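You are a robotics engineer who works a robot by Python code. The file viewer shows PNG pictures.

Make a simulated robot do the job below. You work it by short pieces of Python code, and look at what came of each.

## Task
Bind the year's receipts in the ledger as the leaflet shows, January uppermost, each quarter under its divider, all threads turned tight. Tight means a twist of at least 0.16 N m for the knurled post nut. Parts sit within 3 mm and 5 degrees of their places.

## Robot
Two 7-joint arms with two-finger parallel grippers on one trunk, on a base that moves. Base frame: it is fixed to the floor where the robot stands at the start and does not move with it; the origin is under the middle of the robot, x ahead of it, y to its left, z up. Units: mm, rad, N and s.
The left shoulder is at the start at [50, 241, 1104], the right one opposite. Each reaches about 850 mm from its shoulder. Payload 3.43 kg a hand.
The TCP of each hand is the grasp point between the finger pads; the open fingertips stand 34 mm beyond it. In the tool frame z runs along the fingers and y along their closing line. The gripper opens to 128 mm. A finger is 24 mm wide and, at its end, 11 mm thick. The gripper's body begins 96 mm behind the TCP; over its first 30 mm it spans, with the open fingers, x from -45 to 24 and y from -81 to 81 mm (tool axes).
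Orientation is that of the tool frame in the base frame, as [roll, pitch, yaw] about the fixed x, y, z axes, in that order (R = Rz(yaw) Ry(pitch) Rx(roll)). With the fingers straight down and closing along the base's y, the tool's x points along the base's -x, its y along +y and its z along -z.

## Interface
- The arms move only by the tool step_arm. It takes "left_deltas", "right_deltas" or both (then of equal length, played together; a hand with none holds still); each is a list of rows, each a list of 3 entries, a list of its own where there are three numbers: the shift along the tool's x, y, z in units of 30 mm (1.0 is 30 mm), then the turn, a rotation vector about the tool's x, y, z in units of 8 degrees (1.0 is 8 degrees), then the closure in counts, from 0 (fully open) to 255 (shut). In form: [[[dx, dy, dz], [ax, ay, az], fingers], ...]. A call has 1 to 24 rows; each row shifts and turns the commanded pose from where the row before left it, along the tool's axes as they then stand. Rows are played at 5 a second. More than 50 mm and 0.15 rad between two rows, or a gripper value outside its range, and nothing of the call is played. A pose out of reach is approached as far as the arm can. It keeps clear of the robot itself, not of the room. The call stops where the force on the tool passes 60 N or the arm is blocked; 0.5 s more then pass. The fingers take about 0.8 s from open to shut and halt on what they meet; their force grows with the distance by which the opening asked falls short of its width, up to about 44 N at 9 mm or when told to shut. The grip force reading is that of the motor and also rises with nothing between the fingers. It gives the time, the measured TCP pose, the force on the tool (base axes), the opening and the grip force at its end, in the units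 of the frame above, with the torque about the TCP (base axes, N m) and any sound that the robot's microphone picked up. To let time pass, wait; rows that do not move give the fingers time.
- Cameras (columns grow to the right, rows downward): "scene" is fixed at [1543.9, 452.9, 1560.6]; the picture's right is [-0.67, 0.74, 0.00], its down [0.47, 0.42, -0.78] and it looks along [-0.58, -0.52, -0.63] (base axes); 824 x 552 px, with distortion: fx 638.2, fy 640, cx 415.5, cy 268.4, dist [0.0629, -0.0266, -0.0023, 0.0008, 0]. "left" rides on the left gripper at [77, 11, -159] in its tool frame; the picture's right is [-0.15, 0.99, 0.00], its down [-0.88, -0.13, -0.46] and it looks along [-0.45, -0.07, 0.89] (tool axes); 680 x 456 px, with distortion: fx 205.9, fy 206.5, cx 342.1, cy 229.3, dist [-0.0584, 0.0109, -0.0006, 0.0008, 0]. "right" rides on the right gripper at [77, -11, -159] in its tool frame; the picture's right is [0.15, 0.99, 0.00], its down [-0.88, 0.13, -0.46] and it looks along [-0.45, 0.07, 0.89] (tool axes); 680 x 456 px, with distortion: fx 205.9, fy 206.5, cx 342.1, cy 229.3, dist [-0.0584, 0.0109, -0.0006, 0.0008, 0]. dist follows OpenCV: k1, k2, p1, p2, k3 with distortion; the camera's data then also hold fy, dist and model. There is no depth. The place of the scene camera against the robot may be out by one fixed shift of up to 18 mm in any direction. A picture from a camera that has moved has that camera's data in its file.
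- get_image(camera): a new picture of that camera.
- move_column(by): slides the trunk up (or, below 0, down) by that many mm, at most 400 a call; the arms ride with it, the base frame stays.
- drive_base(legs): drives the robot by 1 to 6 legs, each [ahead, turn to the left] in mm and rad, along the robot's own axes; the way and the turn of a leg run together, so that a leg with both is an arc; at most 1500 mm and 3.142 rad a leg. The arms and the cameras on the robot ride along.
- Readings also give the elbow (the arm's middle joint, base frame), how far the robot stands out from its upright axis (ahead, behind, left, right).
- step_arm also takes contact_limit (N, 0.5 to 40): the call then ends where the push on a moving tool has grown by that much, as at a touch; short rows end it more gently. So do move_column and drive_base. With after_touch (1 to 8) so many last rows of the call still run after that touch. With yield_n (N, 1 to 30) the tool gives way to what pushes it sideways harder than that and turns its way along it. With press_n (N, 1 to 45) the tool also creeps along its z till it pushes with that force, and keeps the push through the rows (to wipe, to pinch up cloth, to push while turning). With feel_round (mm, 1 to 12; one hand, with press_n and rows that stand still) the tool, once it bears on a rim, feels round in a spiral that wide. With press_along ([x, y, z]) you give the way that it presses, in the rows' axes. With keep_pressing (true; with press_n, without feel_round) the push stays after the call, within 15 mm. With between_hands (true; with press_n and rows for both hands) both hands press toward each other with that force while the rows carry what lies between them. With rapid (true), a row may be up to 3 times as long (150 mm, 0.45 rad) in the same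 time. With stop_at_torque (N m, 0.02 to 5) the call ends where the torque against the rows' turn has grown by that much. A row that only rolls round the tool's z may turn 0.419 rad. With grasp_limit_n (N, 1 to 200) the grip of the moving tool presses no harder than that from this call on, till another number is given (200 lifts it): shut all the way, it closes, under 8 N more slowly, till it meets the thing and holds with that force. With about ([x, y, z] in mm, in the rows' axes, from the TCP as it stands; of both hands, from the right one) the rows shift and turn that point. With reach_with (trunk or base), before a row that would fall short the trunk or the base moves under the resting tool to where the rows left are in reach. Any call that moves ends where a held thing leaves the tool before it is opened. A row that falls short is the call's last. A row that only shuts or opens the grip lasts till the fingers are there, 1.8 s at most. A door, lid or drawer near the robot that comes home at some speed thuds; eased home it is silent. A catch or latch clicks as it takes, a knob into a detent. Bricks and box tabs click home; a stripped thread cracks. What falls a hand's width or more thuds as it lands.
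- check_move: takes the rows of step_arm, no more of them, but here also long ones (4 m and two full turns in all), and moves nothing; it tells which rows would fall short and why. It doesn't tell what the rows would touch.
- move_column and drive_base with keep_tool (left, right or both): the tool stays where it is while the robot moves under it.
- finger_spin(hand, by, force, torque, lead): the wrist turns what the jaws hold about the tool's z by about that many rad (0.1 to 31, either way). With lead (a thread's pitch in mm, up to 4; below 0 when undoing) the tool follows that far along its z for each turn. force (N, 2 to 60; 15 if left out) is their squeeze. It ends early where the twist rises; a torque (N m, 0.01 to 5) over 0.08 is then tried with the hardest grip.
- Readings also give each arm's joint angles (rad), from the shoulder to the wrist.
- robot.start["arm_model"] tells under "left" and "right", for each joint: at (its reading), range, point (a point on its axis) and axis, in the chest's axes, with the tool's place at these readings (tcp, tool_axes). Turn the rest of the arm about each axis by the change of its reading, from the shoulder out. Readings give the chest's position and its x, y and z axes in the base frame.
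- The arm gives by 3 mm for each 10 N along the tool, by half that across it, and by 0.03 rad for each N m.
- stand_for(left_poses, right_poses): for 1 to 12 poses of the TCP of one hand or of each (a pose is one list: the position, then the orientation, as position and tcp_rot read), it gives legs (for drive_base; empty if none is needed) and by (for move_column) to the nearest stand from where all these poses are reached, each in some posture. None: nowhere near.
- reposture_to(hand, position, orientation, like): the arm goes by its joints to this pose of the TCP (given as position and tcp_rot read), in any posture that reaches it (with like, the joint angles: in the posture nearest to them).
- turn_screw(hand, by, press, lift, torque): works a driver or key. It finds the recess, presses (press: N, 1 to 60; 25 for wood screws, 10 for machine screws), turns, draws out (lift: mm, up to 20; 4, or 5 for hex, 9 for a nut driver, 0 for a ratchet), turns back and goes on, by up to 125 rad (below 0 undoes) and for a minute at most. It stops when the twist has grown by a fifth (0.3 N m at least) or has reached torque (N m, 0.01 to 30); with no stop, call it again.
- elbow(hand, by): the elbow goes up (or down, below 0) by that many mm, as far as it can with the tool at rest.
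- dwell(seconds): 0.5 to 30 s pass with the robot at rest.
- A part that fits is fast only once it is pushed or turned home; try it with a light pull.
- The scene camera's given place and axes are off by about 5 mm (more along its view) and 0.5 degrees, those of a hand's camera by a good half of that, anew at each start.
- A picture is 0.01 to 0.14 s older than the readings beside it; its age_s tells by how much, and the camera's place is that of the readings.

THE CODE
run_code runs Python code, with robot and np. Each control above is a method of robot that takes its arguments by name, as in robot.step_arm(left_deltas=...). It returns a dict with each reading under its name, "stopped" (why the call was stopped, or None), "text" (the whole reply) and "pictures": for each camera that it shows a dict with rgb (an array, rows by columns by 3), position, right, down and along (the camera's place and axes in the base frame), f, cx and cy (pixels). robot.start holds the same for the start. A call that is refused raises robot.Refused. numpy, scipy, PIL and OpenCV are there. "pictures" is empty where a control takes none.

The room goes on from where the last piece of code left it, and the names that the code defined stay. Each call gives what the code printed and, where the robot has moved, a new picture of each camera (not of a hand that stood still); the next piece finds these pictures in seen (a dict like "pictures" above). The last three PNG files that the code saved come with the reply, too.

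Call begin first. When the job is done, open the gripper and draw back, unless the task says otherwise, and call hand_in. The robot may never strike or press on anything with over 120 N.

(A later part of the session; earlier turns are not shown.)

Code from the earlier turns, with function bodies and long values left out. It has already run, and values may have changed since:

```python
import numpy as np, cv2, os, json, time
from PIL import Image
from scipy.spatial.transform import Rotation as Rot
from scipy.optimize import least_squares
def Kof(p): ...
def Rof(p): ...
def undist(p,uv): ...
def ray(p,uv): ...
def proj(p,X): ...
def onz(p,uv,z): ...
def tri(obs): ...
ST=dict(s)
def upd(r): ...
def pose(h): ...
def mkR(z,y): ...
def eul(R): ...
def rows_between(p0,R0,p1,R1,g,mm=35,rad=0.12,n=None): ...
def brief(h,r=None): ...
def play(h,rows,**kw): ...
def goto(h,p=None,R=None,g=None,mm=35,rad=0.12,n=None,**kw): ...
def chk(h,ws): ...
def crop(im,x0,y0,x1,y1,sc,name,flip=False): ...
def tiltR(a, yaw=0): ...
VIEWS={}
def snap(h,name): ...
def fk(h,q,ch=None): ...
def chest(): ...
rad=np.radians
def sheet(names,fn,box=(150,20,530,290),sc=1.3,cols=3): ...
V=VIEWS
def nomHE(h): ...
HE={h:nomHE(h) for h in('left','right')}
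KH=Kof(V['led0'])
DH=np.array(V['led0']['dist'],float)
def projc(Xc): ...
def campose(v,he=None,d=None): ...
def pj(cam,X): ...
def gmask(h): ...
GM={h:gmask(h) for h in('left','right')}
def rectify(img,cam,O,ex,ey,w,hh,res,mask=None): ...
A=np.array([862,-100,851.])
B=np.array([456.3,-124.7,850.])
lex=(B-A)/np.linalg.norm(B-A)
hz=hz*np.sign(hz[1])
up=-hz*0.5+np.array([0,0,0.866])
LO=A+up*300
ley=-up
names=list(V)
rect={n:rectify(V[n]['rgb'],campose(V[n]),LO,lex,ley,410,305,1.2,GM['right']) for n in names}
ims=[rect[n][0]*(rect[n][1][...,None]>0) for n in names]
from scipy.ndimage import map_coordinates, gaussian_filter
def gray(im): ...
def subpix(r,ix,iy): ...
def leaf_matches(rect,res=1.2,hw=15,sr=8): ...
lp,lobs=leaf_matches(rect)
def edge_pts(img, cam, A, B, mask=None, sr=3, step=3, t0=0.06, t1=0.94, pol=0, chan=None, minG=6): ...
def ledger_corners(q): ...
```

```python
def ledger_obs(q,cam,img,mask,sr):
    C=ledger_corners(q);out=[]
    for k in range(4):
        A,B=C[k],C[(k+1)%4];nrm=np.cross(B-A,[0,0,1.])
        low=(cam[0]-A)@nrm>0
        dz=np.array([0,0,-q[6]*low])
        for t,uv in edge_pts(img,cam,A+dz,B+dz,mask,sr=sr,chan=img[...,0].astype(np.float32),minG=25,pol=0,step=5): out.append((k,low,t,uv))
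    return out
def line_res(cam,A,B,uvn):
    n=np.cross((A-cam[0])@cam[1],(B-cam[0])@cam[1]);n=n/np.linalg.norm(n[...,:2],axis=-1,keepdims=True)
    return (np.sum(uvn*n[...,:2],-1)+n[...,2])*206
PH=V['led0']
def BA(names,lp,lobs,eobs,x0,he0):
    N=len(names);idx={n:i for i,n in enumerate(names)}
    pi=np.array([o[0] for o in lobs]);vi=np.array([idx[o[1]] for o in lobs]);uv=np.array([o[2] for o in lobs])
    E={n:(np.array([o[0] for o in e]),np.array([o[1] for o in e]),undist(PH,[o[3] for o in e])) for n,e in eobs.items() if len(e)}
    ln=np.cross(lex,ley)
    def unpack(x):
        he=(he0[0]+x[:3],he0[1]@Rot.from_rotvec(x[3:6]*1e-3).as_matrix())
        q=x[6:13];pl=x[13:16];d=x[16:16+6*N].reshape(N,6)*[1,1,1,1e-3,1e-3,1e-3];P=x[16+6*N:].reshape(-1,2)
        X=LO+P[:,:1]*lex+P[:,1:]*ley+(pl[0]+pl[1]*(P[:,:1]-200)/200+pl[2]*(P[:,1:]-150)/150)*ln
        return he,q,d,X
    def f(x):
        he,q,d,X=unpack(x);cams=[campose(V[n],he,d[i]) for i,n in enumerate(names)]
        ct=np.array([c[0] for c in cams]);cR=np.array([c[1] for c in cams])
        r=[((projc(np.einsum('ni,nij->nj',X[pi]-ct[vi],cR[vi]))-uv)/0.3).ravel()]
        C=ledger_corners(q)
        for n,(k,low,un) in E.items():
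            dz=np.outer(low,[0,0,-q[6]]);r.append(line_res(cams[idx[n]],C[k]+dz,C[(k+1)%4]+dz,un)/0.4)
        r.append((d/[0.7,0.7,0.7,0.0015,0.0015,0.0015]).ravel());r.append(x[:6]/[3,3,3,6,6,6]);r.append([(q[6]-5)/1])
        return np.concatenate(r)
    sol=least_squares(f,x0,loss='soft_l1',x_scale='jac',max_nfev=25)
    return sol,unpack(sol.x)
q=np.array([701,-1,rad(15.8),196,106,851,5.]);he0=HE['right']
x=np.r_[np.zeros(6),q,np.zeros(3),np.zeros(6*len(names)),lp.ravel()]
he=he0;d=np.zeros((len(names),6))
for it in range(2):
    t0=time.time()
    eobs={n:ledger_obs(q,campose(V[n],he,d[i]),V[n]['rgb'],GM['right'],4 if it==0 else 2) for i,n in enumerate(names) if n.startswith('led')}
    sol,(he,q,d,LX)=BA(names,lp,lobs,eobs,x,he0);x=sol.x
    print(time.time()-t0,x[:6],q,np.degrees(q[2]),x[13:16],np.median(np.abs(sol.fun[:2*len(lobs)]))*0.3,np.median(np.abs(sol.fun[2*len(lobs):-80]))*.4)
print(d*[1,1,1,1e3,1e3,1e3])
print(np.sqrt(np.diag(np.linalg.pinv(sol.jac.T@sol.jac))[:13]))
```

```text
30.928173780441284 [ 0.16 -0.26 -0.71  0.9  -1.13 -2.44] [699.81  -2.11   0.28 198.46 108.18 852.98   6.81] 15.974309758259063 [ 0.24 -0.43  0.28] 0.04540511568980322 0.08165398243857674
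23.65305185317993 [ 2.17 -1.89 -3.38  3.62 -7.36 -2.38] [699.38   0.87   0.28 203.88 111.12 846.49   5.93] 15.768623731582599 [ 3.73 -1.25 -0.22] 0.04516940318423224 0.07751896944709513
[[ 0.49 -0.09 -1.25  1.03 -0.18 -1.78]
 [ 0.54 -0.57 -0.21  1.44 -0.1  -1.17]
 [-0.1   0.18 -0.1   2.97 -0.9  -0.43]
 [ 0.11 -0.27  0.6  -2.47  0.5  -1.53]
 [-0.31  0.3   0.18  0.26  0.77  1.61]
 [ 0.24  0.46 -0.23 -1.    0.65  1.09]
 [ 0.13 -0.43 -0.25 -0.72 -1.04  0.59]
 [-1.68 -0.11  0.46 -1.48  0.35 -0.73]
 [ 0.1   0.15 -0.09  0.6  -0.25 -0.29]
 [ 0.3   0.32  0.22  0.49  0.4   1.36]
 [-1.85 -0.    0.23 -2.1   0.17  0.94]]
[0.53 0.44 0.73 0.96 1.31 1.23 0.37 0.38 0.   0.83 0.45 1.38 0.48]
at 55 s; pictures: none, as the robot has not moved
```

```python
def gn(f,x0,it=15,groups=None,rob=True,nprior=0,verbose=False,eps=1e-4):
    # Gauss-Newton with IRLS; groups: list of (param indices, row->param map) for shared differences
    x=x0.copy()
    for k in range(it):
        r=f(x);J=np.zeros((len(r),len(x)));done=np.zeros(len(x),bool)
        for ids,rowmap in (groups or []):
            xx=x.copy();xx[ids]+=eps;dr=(f(xx)-r)/eps;m=rowmap>=0
            J[np.where(m)[0],rowmap[m]]=dr[:len(rowmap)][m];done[ids]=True
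        for j in np.where(~done)[0]:
            xx=x.copy();xx[j]+=eps;J[:,j]=(f(xx)-r)/eps
        w=1/(1+(r/1.5)**2) if rob else np.ones(len(r))
        if nprior: w[-nprior:]=1
        H=J.T@(J*w[:,None]);dx=-np.linalg.solve(H+1e-9*np.eye(len(x)),J.T@(w*r));x=x+dx
        if verbose:print(k,np.sum(w*r*r),np.abs(dx).max())
        if np.abs(dx).max()<2e-3:break
    return x,f(x),np.sqrt(np.diag(np.linalg.inv(H+1e-9*np.eye(len(x)))))
def BA(names,lp,lobs,eobs,x0,he0):
    N=len(names);idx={n:i for i,n in enumerate(names)}
    pi=np.array([o[0] for o in lobs]);vi=np.array([idx[o[1]] for o in lobs]);uv=np.array([o[2] for o in lobs])
    E={n:(np.array([o[0] for o in e]),np.array([o[1] for o in e]),undist(PH,[o[3] for o in e])) for n,e in eobs.items() if len(e)}
    ln=np.cross(lex,ley);o0=22+6*N
    def unpack(x):
        he={h:(he0[h][0]+x[k:k+3],he0[h][1]@Rot.from_rotvec(x[k+3:k+6]*1e-3).as_matrix()) for h,k in(('right',0),('left',16))}
        q=x[6:13];pl=x[13:16];d=x[22:o0].reshape(N,6)*[1,1,1,1e-3,1e-3,1e-3];P=x[o0:].reshape(-1,2)
        X=LO+P[:,:1]*lex+P[:,1:]*ley+(pl[0]+pl[1]*(P[:,:1]-200)/200+pl[2]*(P[:,1:]-150)/150)*ln
        return he,q,d,X
    def f(x):
        he,q,d,X=unpack(x);cams=[campose(V[n],he[V[n]['hand']],d[i]) for i,n in enumerate(names)]
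        ct=np.array([c[0] for c in cams]);cR=np.array([c[1] for c in cams])
        r=[((projc(np.einsum('ni,nij->nj',X[pi]-ct[vi],cR[vi]))-uv)/0.2).ravel()]
        C=ledger_corners(q)
        for n,(k,low,un) in E.items():
            dz=np.outer(low,[0,0,-q[6]]);r.append(line_res(cams[idx[n]],C[k]+dz,C[(k+1)%4]+dz,un)/0.4)
        r.append((d/[0.7,0.7,0.7,0.0015,0.0015,0.0015]).ravel());r.append(x[:6]/[3,3,3,6,6,6]);r.append(x[16:22]/[3,3,3,6,6,6]);r.append([(q[6]-5)/1])
        return np.concatenate(r)
    groups=[(o0+2*np.arange(len(lp))+k,o0+2*np.repeat(pi,2)+k) for k in(0,1)]
    x,r,sd=gn(f,x0,groups=groups,nprior=6*N+13)
    return x,r,sd,unpack(x)
HE0=dict(HE)
x=np.r_[x[:16],np.zeros(6),x[16:]]
t0=time.time()
x,r,sd,(he,q,d,LX)=BA(names,lp,lobs,eobs,x,HE0)
print(time.time()-t0,x[:6],q,np.degrees(q[2]),x[13:16]);print(sd[:13]);print(d*[1,1,1,1e3,1e3,1e3])
```

```text
2.6008236408233643 [ 2.2  -1.84 -3.38  3.77 -7.34 -2.39] [699.61   0.86   0.28 203.98 111.18 846.36   5.76] 15.766940888667987 [ 3.88 -1.25 -0.23]
[0.45 0.35 0.62 0.75 1.05 1.05 0.32 0.32 0.   0.74 0.41 1.23 0.42]
[[ 0.65 -0.08 -1.2   1.05 -0.17 -1.9 ]
 [ 0.73 -0.59 -0.16  1.4  -0.12 -1.22]
 [-0.04  0.15 -0.06  2.85 -0.97 -0.42]
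 [ 0.32 -0.29  0.68 -2.44  0.62 -1.8 ]
 [-0.13  0.28  0.18  0.33  0.78  1.62]
 [ 0.4   0.56 -0.2  -1.24  0.62  1.27]
 [ 0.25 -0.39 -0.17 -0.72 -1.17  0.89]
 [-1.41 -0.07  0.47 -1.47  0.53 -0.86]
 [ 0.37  0.12 -0.04  0.99 -0.3  -0.33]
 [ 0.51  0.36  0.22  0.33  0.48  1.55]
 [-1.64 -0.05  0.27 -1.85  0.34  0.77]]
at 55 s; pictures: none, as the robot has not moved
```

```python
HE['right']=he['right'];LQ=q.copy()
goto('right',[620,120,1130],tiltR(rad(10),rad(-20)))
def look(h,plan):
    for n,p,R in plan:
        t=chk(h,[(p,R)])
        if 'every row' not in t: print(n,t);continue
        goto(h,p,R); snap(h,n); print(n,pose(h)[0]-p,ST[h+'_joint angles'])
look('left',[('Lr0',[1150,0,1100],tiltR(rad(15))),('Lr1',[1150,-60,1060],tiltR(rad(25))),('Lr2',[1270,-20,1050],tiltR(rad(20))),('Lr3',[1040,-30,1040],tiltR(rad(20))),
 ('Ll0',[850,-20,1060],tiltR(rad(40),rad(-30))),('Ll1',[790,0,1010],tiltR(rad(35),rad(-45)))])
sheet([n for n in V if n.startswith('L')],'a.png',box=(100,0,580,300),sc=1.3)
```

```text
Lr0 [-0.5 -0.4  0.3] [2.021, 0.771, -1.836, 1.552, -1.428, 1.442, -2.421]
Lr1 [0.6 0.7 0.1] [1.936, 0.744, -1.888, 1.504, -1.593, 1.192, -2.398]
Lr2 [-1.  -0.4  1.9] [1.941, 1.005, -1.89, 1.492, -1.517, 1.258, -2.695]
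Lr3 [-0.2 -1.8 -1.1] [1.902, 0.517, -1.873, 1.531, -1.567, 1.255, -2.155]
Ll0 [-0.7  0.5 -1. ] [1.869, 0.295, -1.817, 1.655, -1.871, 0.935, -2.155]
Ll1 [-0.3 -0.1 -3.5] [1.751, 0.168, -1.81, 1.506, -1.735, 0.852, -2.505]
at 66 s; pictures: scene, right, left, a.png
```

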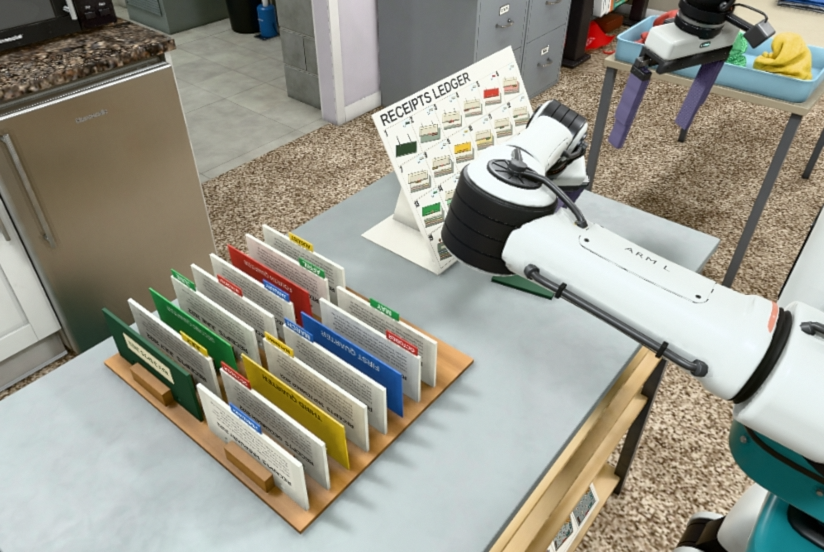

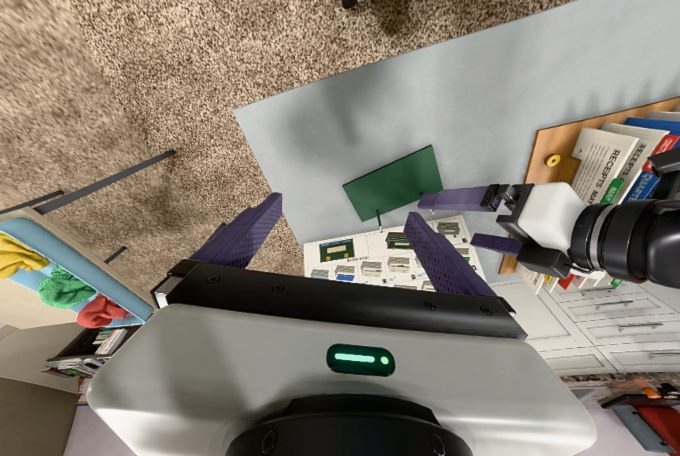

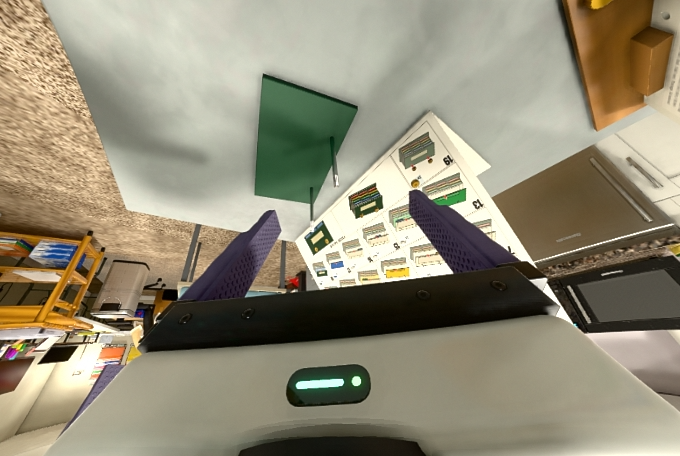

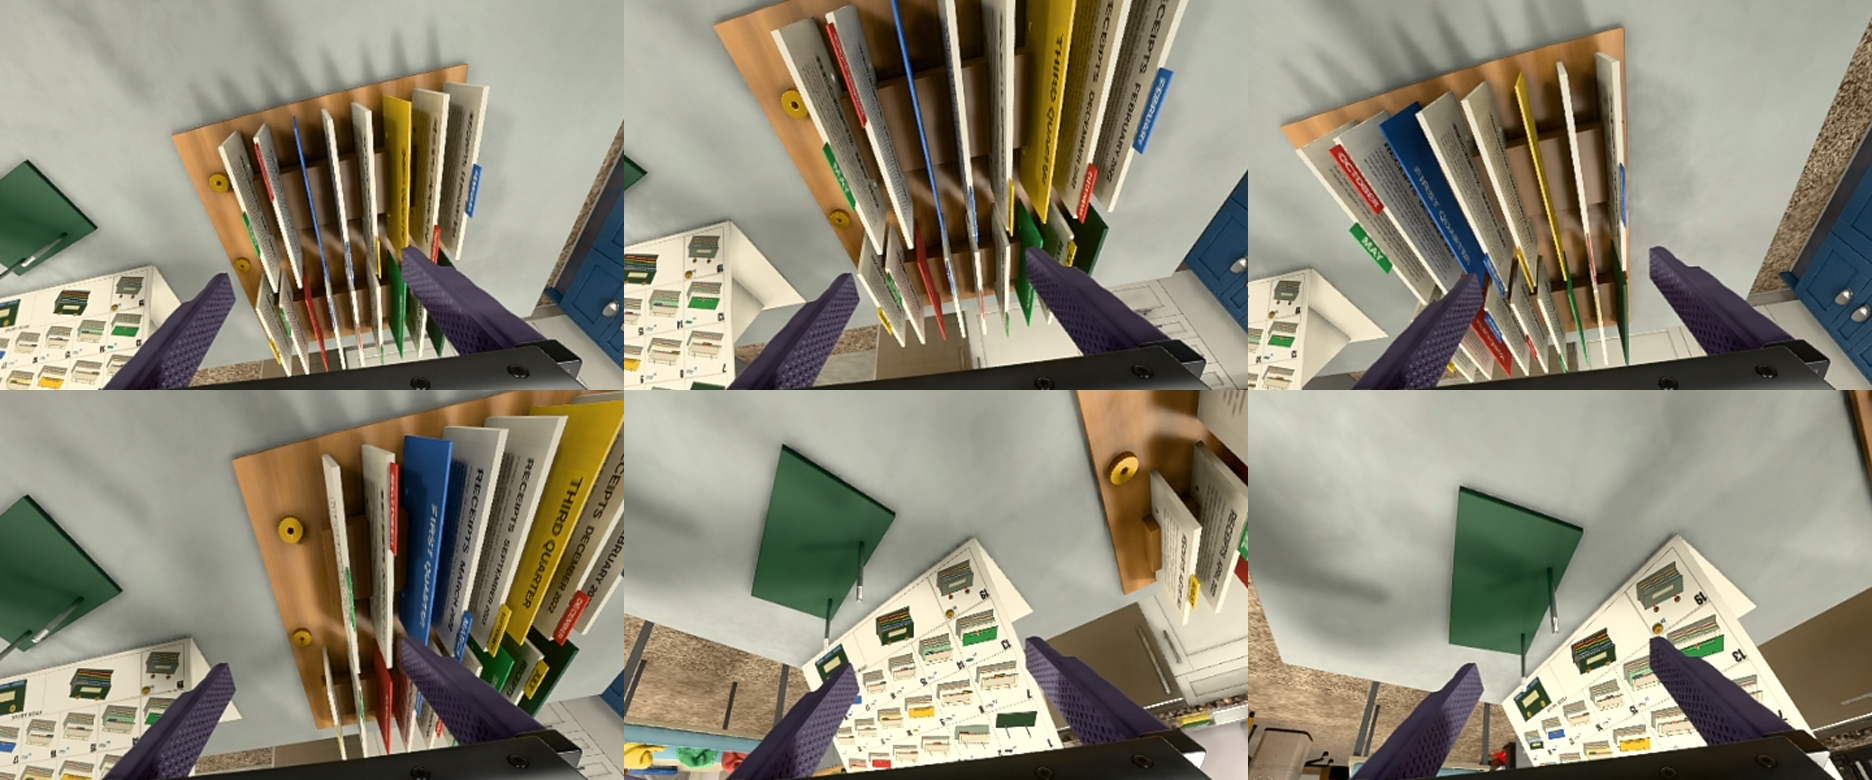

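```python
HE0['left']=(HE0['left'][0],Rot.from_matrix([V[n]['tR'].T@Rof(V[n]) for n in V if V[n]['hand']=='left']).mean().as_matrix())
HE['left']=HE0['left']
# move the leaflet frame onto the fitted plane
Xm=LX.mean(0);nrm=np.linalg.svd(LX-Xm)[2][2]
LO=LO-nrm*((LO-Xm)@nrm);lex=lex-nrm*(lex@nrm);lex/=np.linalg.norm(lex);t=np.cross(nrm,lex);ley=t*np.sign(t@ley)
names=list(V)
rect={n:rectify(V[n]['rgb'],campose(V[n]),LO,lex,ley,410,305,1.2,GM[V[n]['hand']]) for n in names}
lp,lobs=leaf_matches(rect);print({n:sum(o[1]==n for o in lobs) for n in names})
x=np.r_[x[:13],np.zeros(9),np.zeros(6*len(names)),lp.ravel()]
he=dict(HE);d=np.zeros((len(names),6))
for it in range(2):
    eobs={n:ledger_obs(q,campose(V[n],he[V[n]['hand']],d[i]),V[n]['rgb'],GM[V[n]['hand']],4 if it==0 else 2) for i,n in enumerate(names) if n[:2] in('le','Ll') and n[:4]!='leaf'}
    x,r,sd,(he,q,d,LX)=BA(names,lp,lobs,eobs,x,HE0)
    print(x[:6],x[16:22],q,np.degrees(q[2]),x[13:16]);print(sd[:22])
print(d*[1,1,1,1e3,1e3,1e3])
HE=dict(he);LQ=q.copy();DV={n:d[i] for i,n in enumerate(names)}
def vc(n): return campose(V[n],None,DV.get(n))
def overlay(n,segs=(),pts=(),box=(150,20,530,290),sc=4,fn='a.png',cam=None):
    cam=vc(n) if cam is None else cam
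    im=cv2.resize(V[n]['rgb'][box[1]:box[3],box[0]:box[2]],None,fx=sc,fy=sc,interpolation=cv2.INTER_CUBIC)
    T=lambda uv:((uv-[box[0],box[1]]+0.5)*sc-0.5)
    for A,B in segs:
        uv=T(pj(cam,np.linspace(A,B,12)));cv2.polylines(im,[np.round(uv*8).astype(np.int32)],False,(255,0,255),1,cv2.LINE_AA,3)
    for X in pts:
        uv=T(pj(cam,X));cv2.circle(im,tuple(np.round(uv*8).astype(int).tolist()),16,(255,0,0),1,cv2.LINE_AA,3)
    if fn: Image.fromarray(im).save(fn)
    return im
tips=lambda n,w=128:[V[n]['tp']+V[n]['tR']@np.array([a,b*w/2,34]) for a in(-12,12) for b in(-1,1)]
C=ledger_corners(LQ);sg=[(C[k],C[(k+1)%4]) for k in range(4)]
overlay('led2',sg,tips('led2'),box=(220,80,480,270),sc=5,cam=campose(V['led2']))
overlay('Ll1',sg,tips('Ll1'),box=(220,60,480,270),sc=5,fn='b.png',cam=campose(V['Ll1']))
```

```text
{'leaf0': 209, 'leaf1': 201, 'leaf2': 219, 'led0': 19, 'led1': 13, 'led2': 70, 'led3': 111, 'led4': 135, 'led5': 76, 'led6': 77, 'led7': 48, 'Lr0': 9, 'Lr1': 25, 'Lr2': 1, 'Lr3': 25, 'Ll0': 110, 'Ll1': 60}
[ 2.4  -2.02 -3.61  3.76 -7.33 -1.77] [-1.92 -0.52  4.29  6.97  4.7  -0.09] [699.69   0.93   0.27 204.41 111.36 845.94   6.33] 15.737162511951226 [0.44 0.   0.04]
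[0.35 0.32 0.59 0.68 0.91 0.89 0.29 0.31 0.   0.4  0.22 0.8  0.29 0.67 0.19 0.11 0.69 0.67 0.69 1.23 1.3  1.07]
[ 2.39 -2.02 -3.63  3.79 -7.36 -1.69] [-1.94 -0.56  4.27  6.96  4.75  0.04] [699.69   0.94   0.27 204.44 111.36 845.92   6.26] 15.733192681002501 [ 0.42 -0.    0.05]
[0.35 0.32 0.59 0.68 0.91 0.89 0.29 0.31 0.   0.4  0.22 0.8  0.29 0.67 0.19 0.11 0.69 0.67 0.69 1.22 1.3  1.07]
[[ 0.59 -0.01 -1.15  0.74 -0.1  -1.96]
 [ 0.87 -0.63 -0.01  0.57 -0.   -1.52]
 [-0.41  0.12  0.01  2.23 -0.92 -0.56]
 [ 0.48 -0.4   0.63 -1.31  0.95 -2.02]
 [ 0.    0.25  0.13  0.18  0.72  1.91]
 [ 0.49  0.6  -0.3  -1.66  0.4   1.42]
 [ 0.29 -0.3  -0.09 -1.15 -1.52  1.03]
 [-1.49 -0.04  0.42 -1.53  0.22 -0.6 ]
 [ 0.38  0.17  0.02  1.45 -0.71 -0.74]
 [ 0.67  0.35  0.1   0.2   0.51  1.37]
 [-1.55  0.03  0.22 -1.34  0.24  0.86]
 [-0.21  0.16  0.04  0.27  0.39 -0.13]
 [-0.12 -0.63  0.82 -0.4   0.79 -0.97]
 [-0.06  0.35 -0.29  0.36 -0.58 -0.76]
 [ 0.31  0.37 -0.33  0.53 -0.49 -0.22]
 [-0.22 -0.11  0.2  -0.42 -0.12  1.19]
 [-0.02 -0.28 -0.44  0.35  0.46  1.16]]
at 66 s; pictures: a.png, b.png
```

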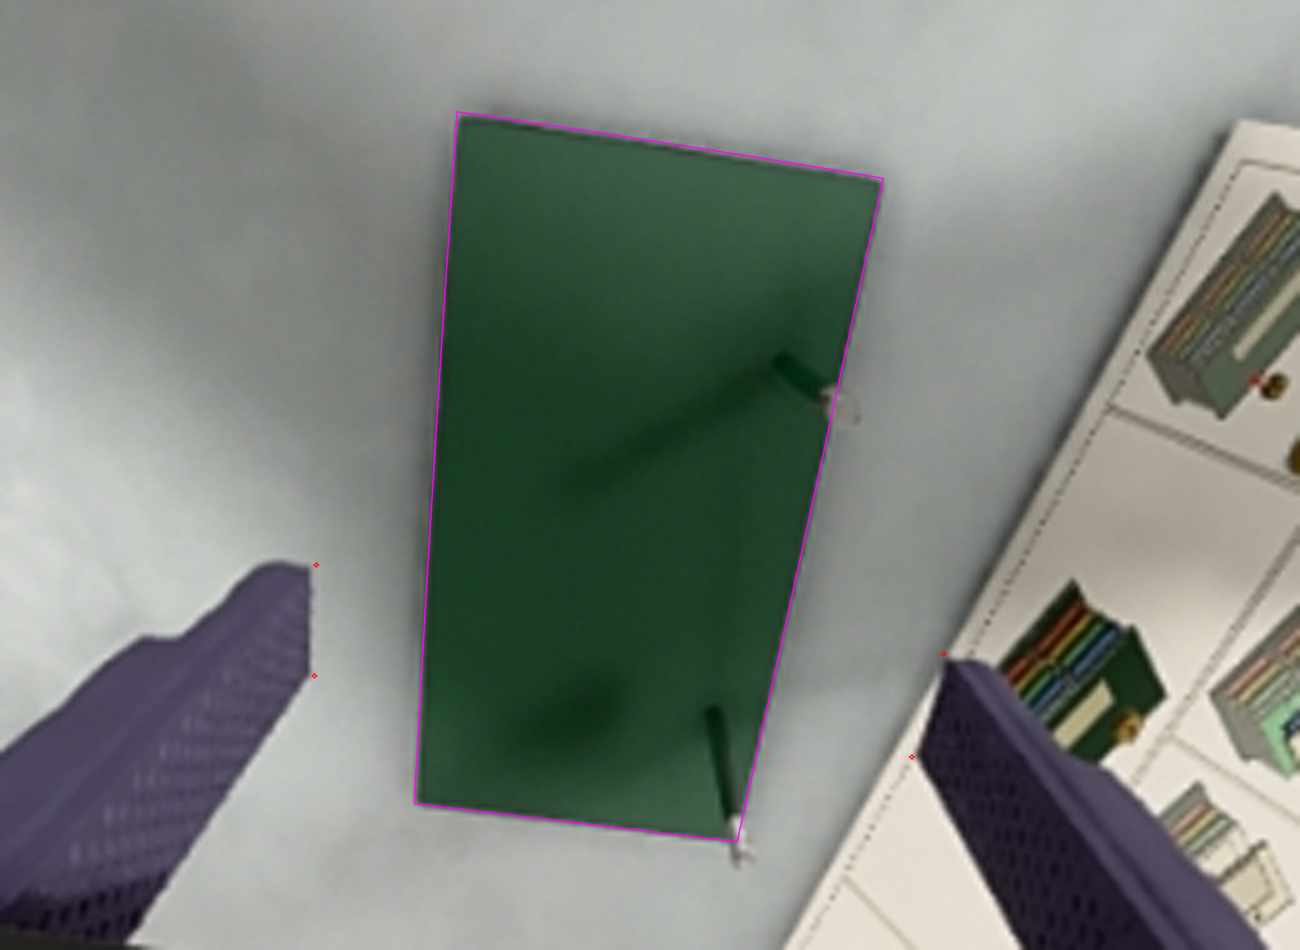

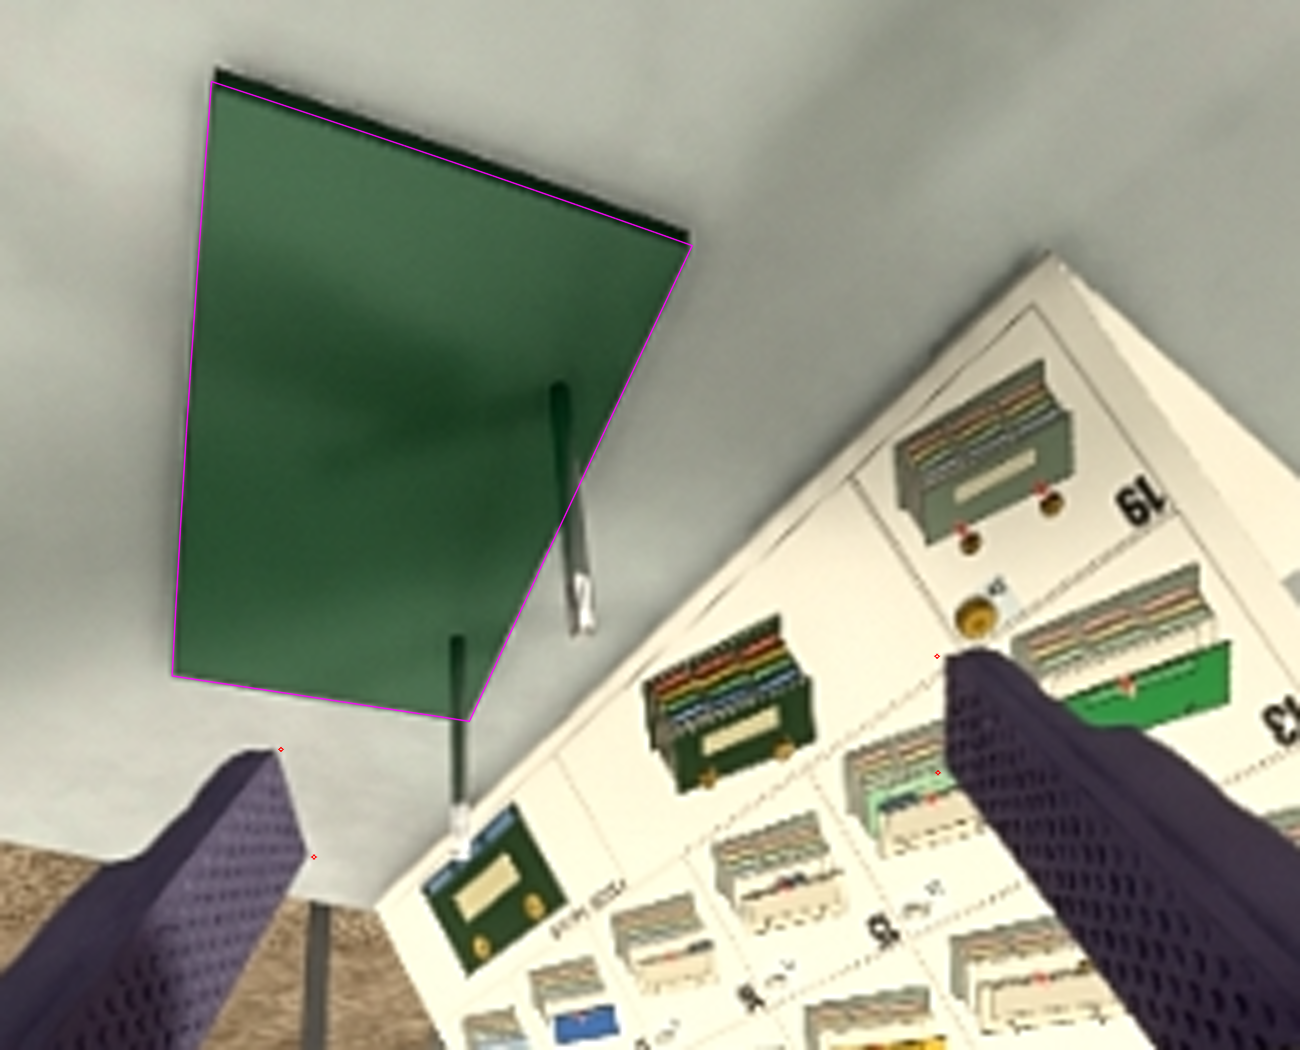

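```python
Lyaw=LQ[2];Lu=-np.array([np.cos(Lyaw),np.sin(Lyaw),0]);Lw=np.cross([0,0,1],Lu);Lc=np.array([LQ[0],LQ[1],LQ[5]])
print(Lu,Lw)
def postviews(posts,ztop,fn,names=('led0','led1','led2','led4','led5','led6','led7','leaf0','Ll0','Ll1'),rr=3):
    rows=[]
    for P in posts:
        row=[]
        for n in names:
            cam=vc(n);top=np.r_[P[:2],ztop];c=np.round(pj(cam,top)).astype(int)
            c=np.clip(c,14,440) if c[1]<14 else c
            an=np.linspace(0,2*np.pi,17);ring=top+rr*np.c_[np.cos(an),np.sin(an),0*an]
            sg=[(ring[i],ring[i+1]) for i in range(16)]+[(top,np.r_[P[:2],846])]
            row.append(overlay(n,sg,box=(c[0]-13,c[1]-13,c[0]+13,c[1]+13),sc=11,fn=None))
        rows+=[np.hstack(row[:5]),np.hstack(row[5:])]
    Image.fromarray(np.vstack(rows)).save(fn)
def tri2(obs):
    f=lambda X:np.concatenate([pj(vc(n),X)-uv for n,uv in obs])
    o=least_squares(f,[800,0,900.],loss='soft_l1');return o.x,o.fun
P1,r1=tri2([('leaf0',(363,53)),('led7',(311,202)),('led0',(298.5,224))]);P2,r2=tri2([('leaf0',(523,43)),('led7',(415,187)),('led0',(389,235))])
print(P1,r1,P2,r2)
postviews([P1,P2],(P1[2]+P2[2])/2,'a.png')
```

```text
[-0.96 -0.27 -0.  ] [ 0.27 -0.96  0.  ]
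[658.9  -51.76 932.68] [-0.45 -0.19  0.64  0.46  0.16 -0.2 ] [763.41 -22.68 931.96] [-0.46 -0.47  0.97  1.08  0.03 -0.39]
at 66 s; pictures: a.png
```

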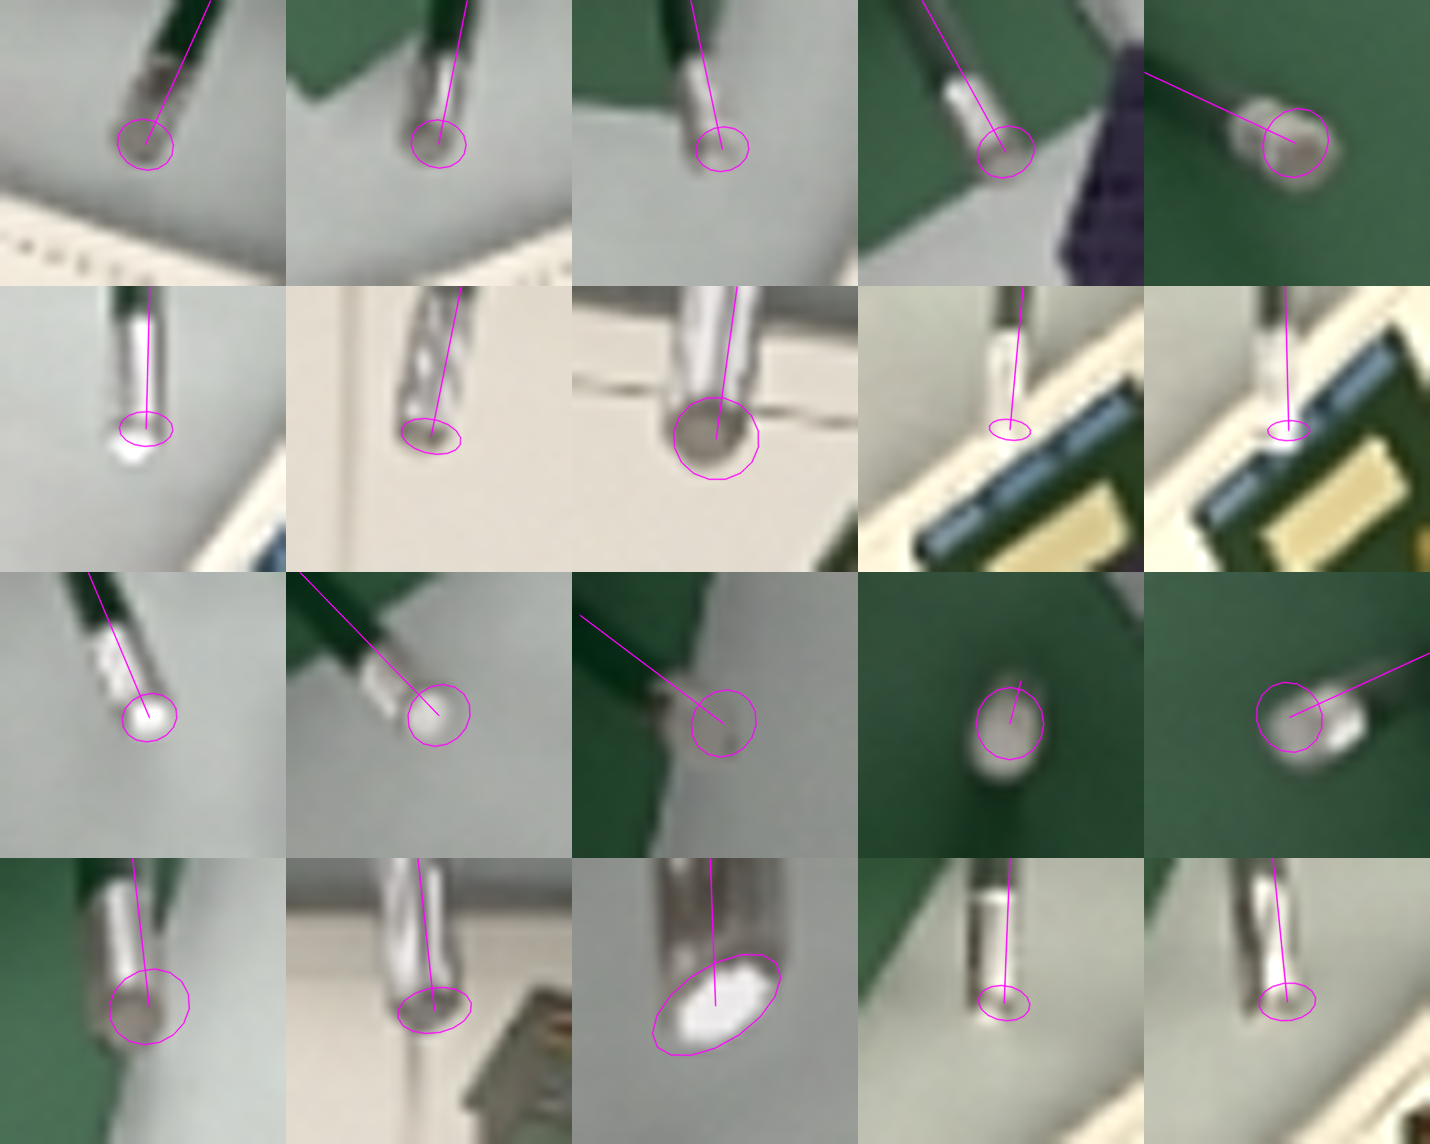

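```python
zt=(P1[2]+P2[2])/2
def back(P,n,xy):
    c=np.round(pj(vc(n),np.r_[P[:2],zt])).astype(int);return (n,(np.array(xy)+0.5)/11-0.5+c-13)
o1=[back(P1,n,xy) for n,xy in dict(led0=(146,145),led1=(148,146),led2=(141,152),led4=(147,157),led5=(158,154),led6=(130,161),led7=(144,154),leaf0=(134,152)).items()]
o2=[back(P2,n,xy) for n,xy in dict(led0=(148,146),led1=(150,148),led4=(145,178),led5=(150,154),led6=(137,157),led7=(144,154),leaf0=(152,144),Ll0=(142,150)).items()]
PA,r1=tri2(o1);PB,r2=tri2(o2);print(PA,r1,'\n',PB,r2)
for P in(PA,PB): print((P-Lc)@Lu,(P-Lc)@Lw,P[2]-Lc[2])
crop(V['Lr3']['rgb'],260,0,580,290,4.5,'a.png')
crop(V['Lr0']['rgb'],220,30,500,300,5,'b.png')
crop(V['Ll1']['rgb'],540,0,680,150,6,'c.png')
```

```text
[658.51 -51.03 933.46] [-0.41 -0.29 -0.27 -0.14  0.24  0.26 -0.28  0.42 -0.29 -0.03  0.73 -0.95 -0.58  0.08  0.37  0.27] 
 [762.81 -21.93 933.28] [ 0.12 -0.37 -0.28 -0.67  0.09 -1.45 -0.25  0.24 -0.03  0.09 -0.    0.08 -0.53  0.15 -0.44  0.  ]
53.736106525916874 38.85711122941871 87.54780546719542
-54.55415942408823 39.13023480441617 87.35940770815705
at 66 s; pictures: a.png, b.png, c.png
```

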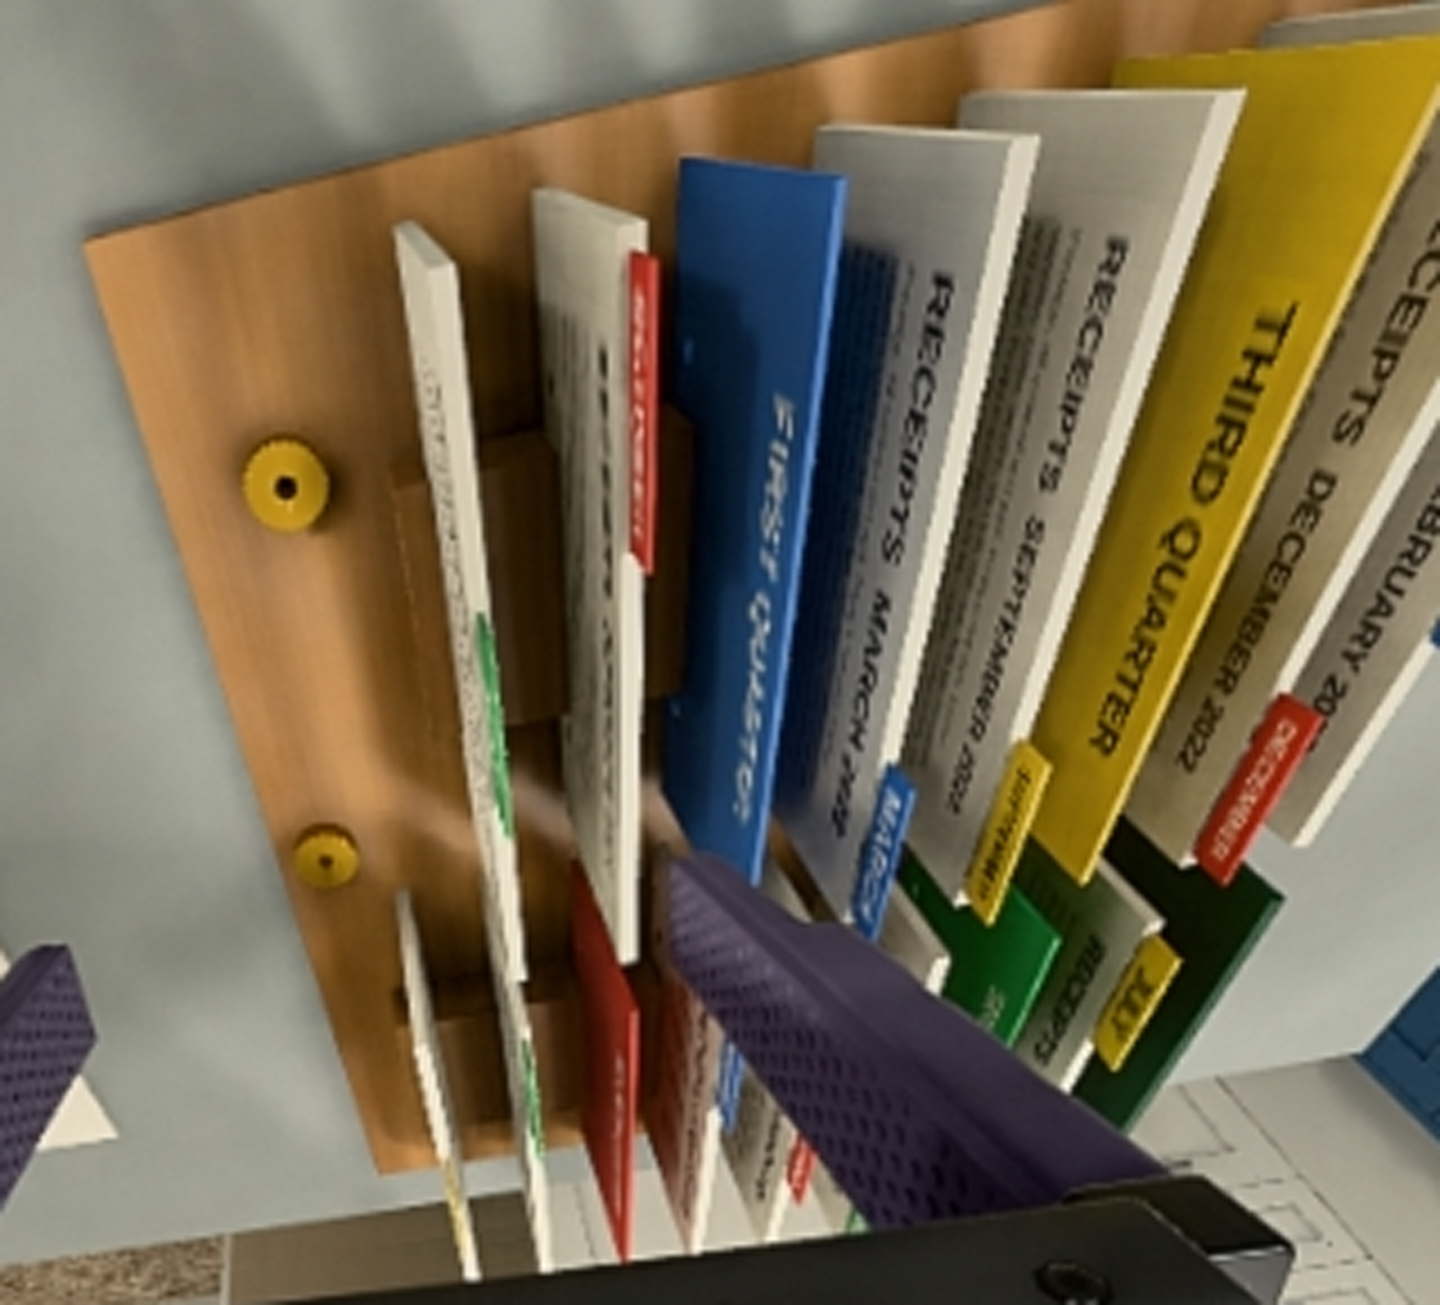

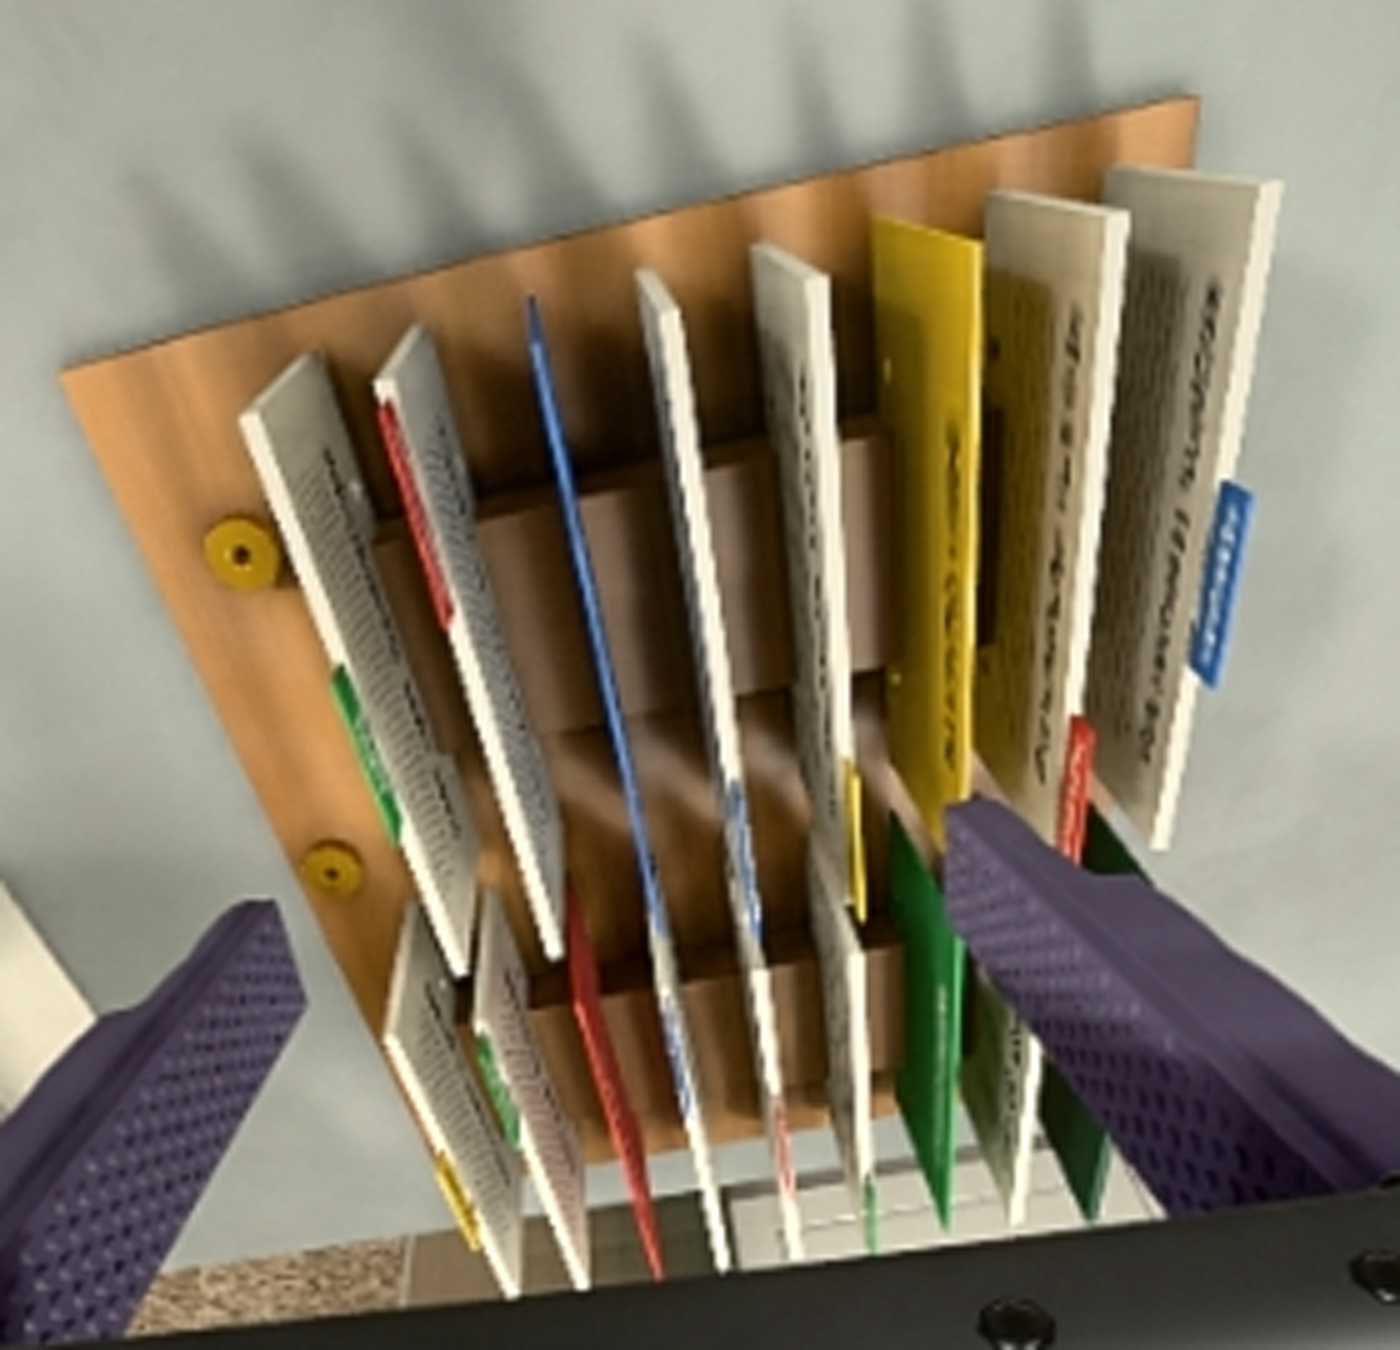

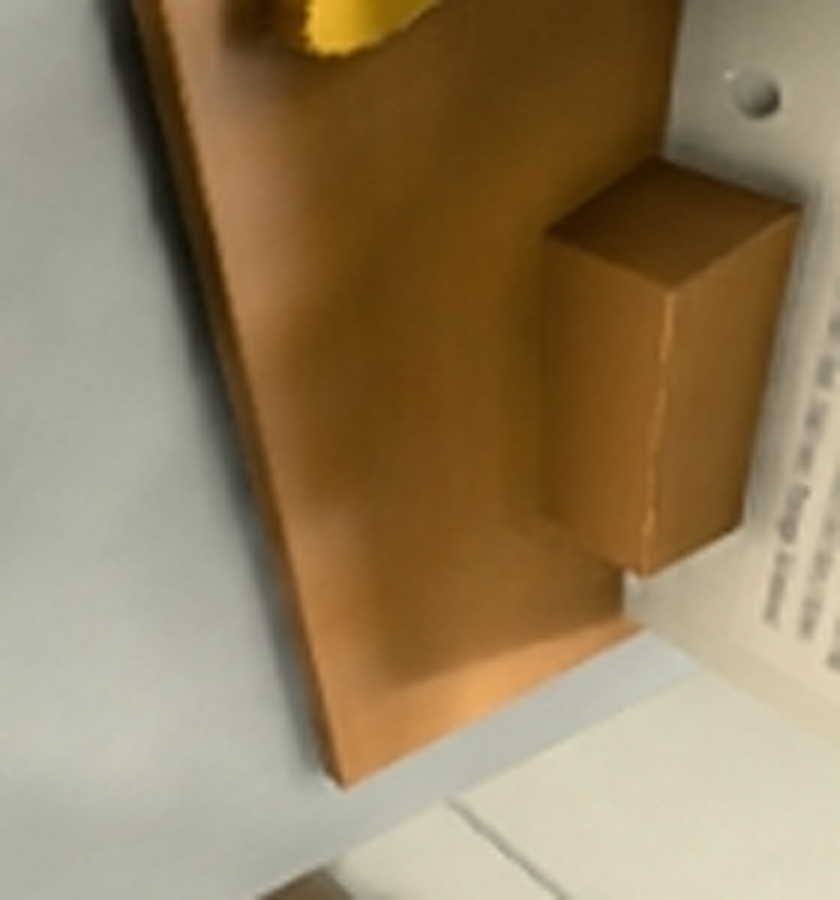

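```python
a=lambda x,y:('Lr3',(np.array([x,y])+.5)/4.5-.5+[260,0]);b=lambda x,y:('Lr0',(np.array([x,y])+.5)/5-.5+[220,30])
D=dict(may=(a(442,264),b(250,416)),oct=(a(637,219),b(383,381)),q1=(a(842,177),b(536,340)),mar=(a(1022,136),b(668,310)),sep=(a(1230,92),b(818,276)),
 mayF=(a(520,980),b(460,975)),octF=(a(628,963),b(556,958)),mayB=(a(405,226),b(313,353)),octB=(a(543,190),b(422,325)),augF=(a(474,1278),b(514,1296)),aprF=(a(546,1270),b(582,1288)),q4F=(a(626,1262),b(660,1278)),
 febF=(a(1300,845),b(1160,848)),nut1=(a(286,488),b(241,555)),nut2=(a(326,862),b(331,875)),rack=(a(84,243),b(60,374)),octTab=(a(656,257),b(381,405)),octTab2=(a(650,573),b(445,625)))
RK={}
for k,o in D.items():
    X,r=tri2(o);RK[k]=X;print(k,X,np.abs(r).max().round(2))
```

```text
may [1072.67   65.72  936.27] 0.68
oct [1108.84   68.29  939.87] 0.54
q1 [1147.88   69.95  936.42] 0.12
mar [1180.86   71.97  936.27] 0.28
sep [1217.72   73.8   936.41] 0.06
mayF [1083.12 -123.08  939.3 ] 0.21
octF [1118.95 -122.69  938.26] 0.03
mayB [1072.77   65.02  846.95] 0.0
octB [1109.19   67.43  846.17] 0.31
augF [1057.56 -346.59  926.94] 1.61
aprF [1094.27 -341.83  929.88] 1.68
q4F [1134.73 -340.98  930.94] 1.37
febF [1335.93 -110.66  938.14] 0.22
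nut1 [1030.67   10.23  857.  ] 0.13
nut2 [1020.11 -124.37  857.47] 0.16
rack [989.04  73.43 844.96] 0.32
octTab [1109.11   64.14  952.21] 0.42
octTab2 [1111.5     8.84  953.79] 0.68
at 66 s; pictures: none, as the robot has not moved
```

```python
ryaw=rad(3.15);rn=np.array([np.cos(ryaw),np.sin(ryaw),0]);ru=np.array([np.sin(ryaw),-np.cos(ryaw),0]);Z=np.array([0,0,1.])
SD=92.;SL=190.
RO=np.array([1072.7,66.2,845.5])+ru*95
SLOT=dict(may=(0,0),oct=(0,1),q1=(0,2),mar=(0,3),sep=(0,4),q3=(0,5),dec=(0,6),feb=(0,7),aug=(1,-1),apr=(1,0),q4=(1,1),jan=(1,2),nov=(1,3),jun=(1,4),q2=(1,5),jul=(1,6),cover=(1,7))
ORDER='dec nov oct q4 sep aug jul q3 jun may apr q2 mar feb jan q1 cover'.split()
def rack_pose(name):
    c,k=SLOT[name]
    return RO+rn*36.2*k+ru*218*c+Z*SD/2, np.array([ru,-Z,rn]).T   # sheet centre, axes (u,w,n)
TILT=rad(35)
GL_R=mkR([np.sin(TILT),np.cos(TILT),0],[0,0,1])     # left tool in sheet axes
GL_tip=np.array([-58,-SD/2+22,0.]);GL_p=GL_tip-34*GL_R[:,2]
def flat(yaw): 
    u=-np.array([np.cos(yaw),np.sin(yaw),0]);return np.array([u,np.cross(Z,u),Z]).T
GR_R=mkR([0,0,-1],[0,1,0])   # right tool in sheet axes: y along +w
print(flat(Lyaw)@GR_R,tiltR(0,Lyaw-np.pi/2))
HP=np.array([780,0,1020.]);HR=flat(0)
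goto('left',[1000,30,1080],tiltR(TILT))
for nme in('dec','cover','aug','may'):
    c,R=rack_pose(nme);g=c+R@GL_p;gR=R@GL_R
    print(nme,g,chk('left',[(g+Z*60,gR),(g,gR),(g+Z*150,gR),(HP+HR@GL_p+[100,0,70],HR@GL_R),(HP+HR@GL_p,HR@GL_R)]))
```

```text
[[ 0.96  0.27  0.  ]
 [ 0.27 -0.96  0.  ]
 [ 0.    0.   -1.  ]] [[ 0.96  0.27  0.  ]
 [ 0.27 -0.96  0.  ]
 [ 0.    0.   -1.  ]]
dec [1290.53   60.66  943.35] left hand would fall short: row 7, 8, 9, 10 (row 7: joint 4, 5 at its end (1 is at the shoulder); short by 36.0 mm and 0.227 rad; another posture of the arm reaches the last pose; with reach_with the robot looks for a place from which the rows are in reach)
cover [1338.66 -155.02  943.35] left hand would fall short: row 8, 9, 10, 11 (row 8: joint 5, 7 at its end (1 is at the shoulder); short by 15.0 mm and 0.07 rad; another posture of the arm reaches the last pose; with reach_with the robot looks for a place from which the rows are in reach)
aug [1049.5  -170.93  943.35] left hand would fall short: row 7, 8, 9, 10 (row 7: joint 3, 5 at its end (1 is at the shoulder); short by 10.0 mm and 0.105 rad; another posture of the arm reaches the last pose; with reach_with the robot looks for a place from which the rows are in reach)
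may [1073.66   48.73  943.35] left hand would fall short: row 6, 7, 8, 9 (row 6: joint 3, 5 at its end (1 is at the shoulder); short by 4.0 mm and 0.105 rad; another posture of the arm reaches the last pose; with reach_with the robot looks for a place from which the rows are in reach)
at 68 s; pictures: scene, left
```

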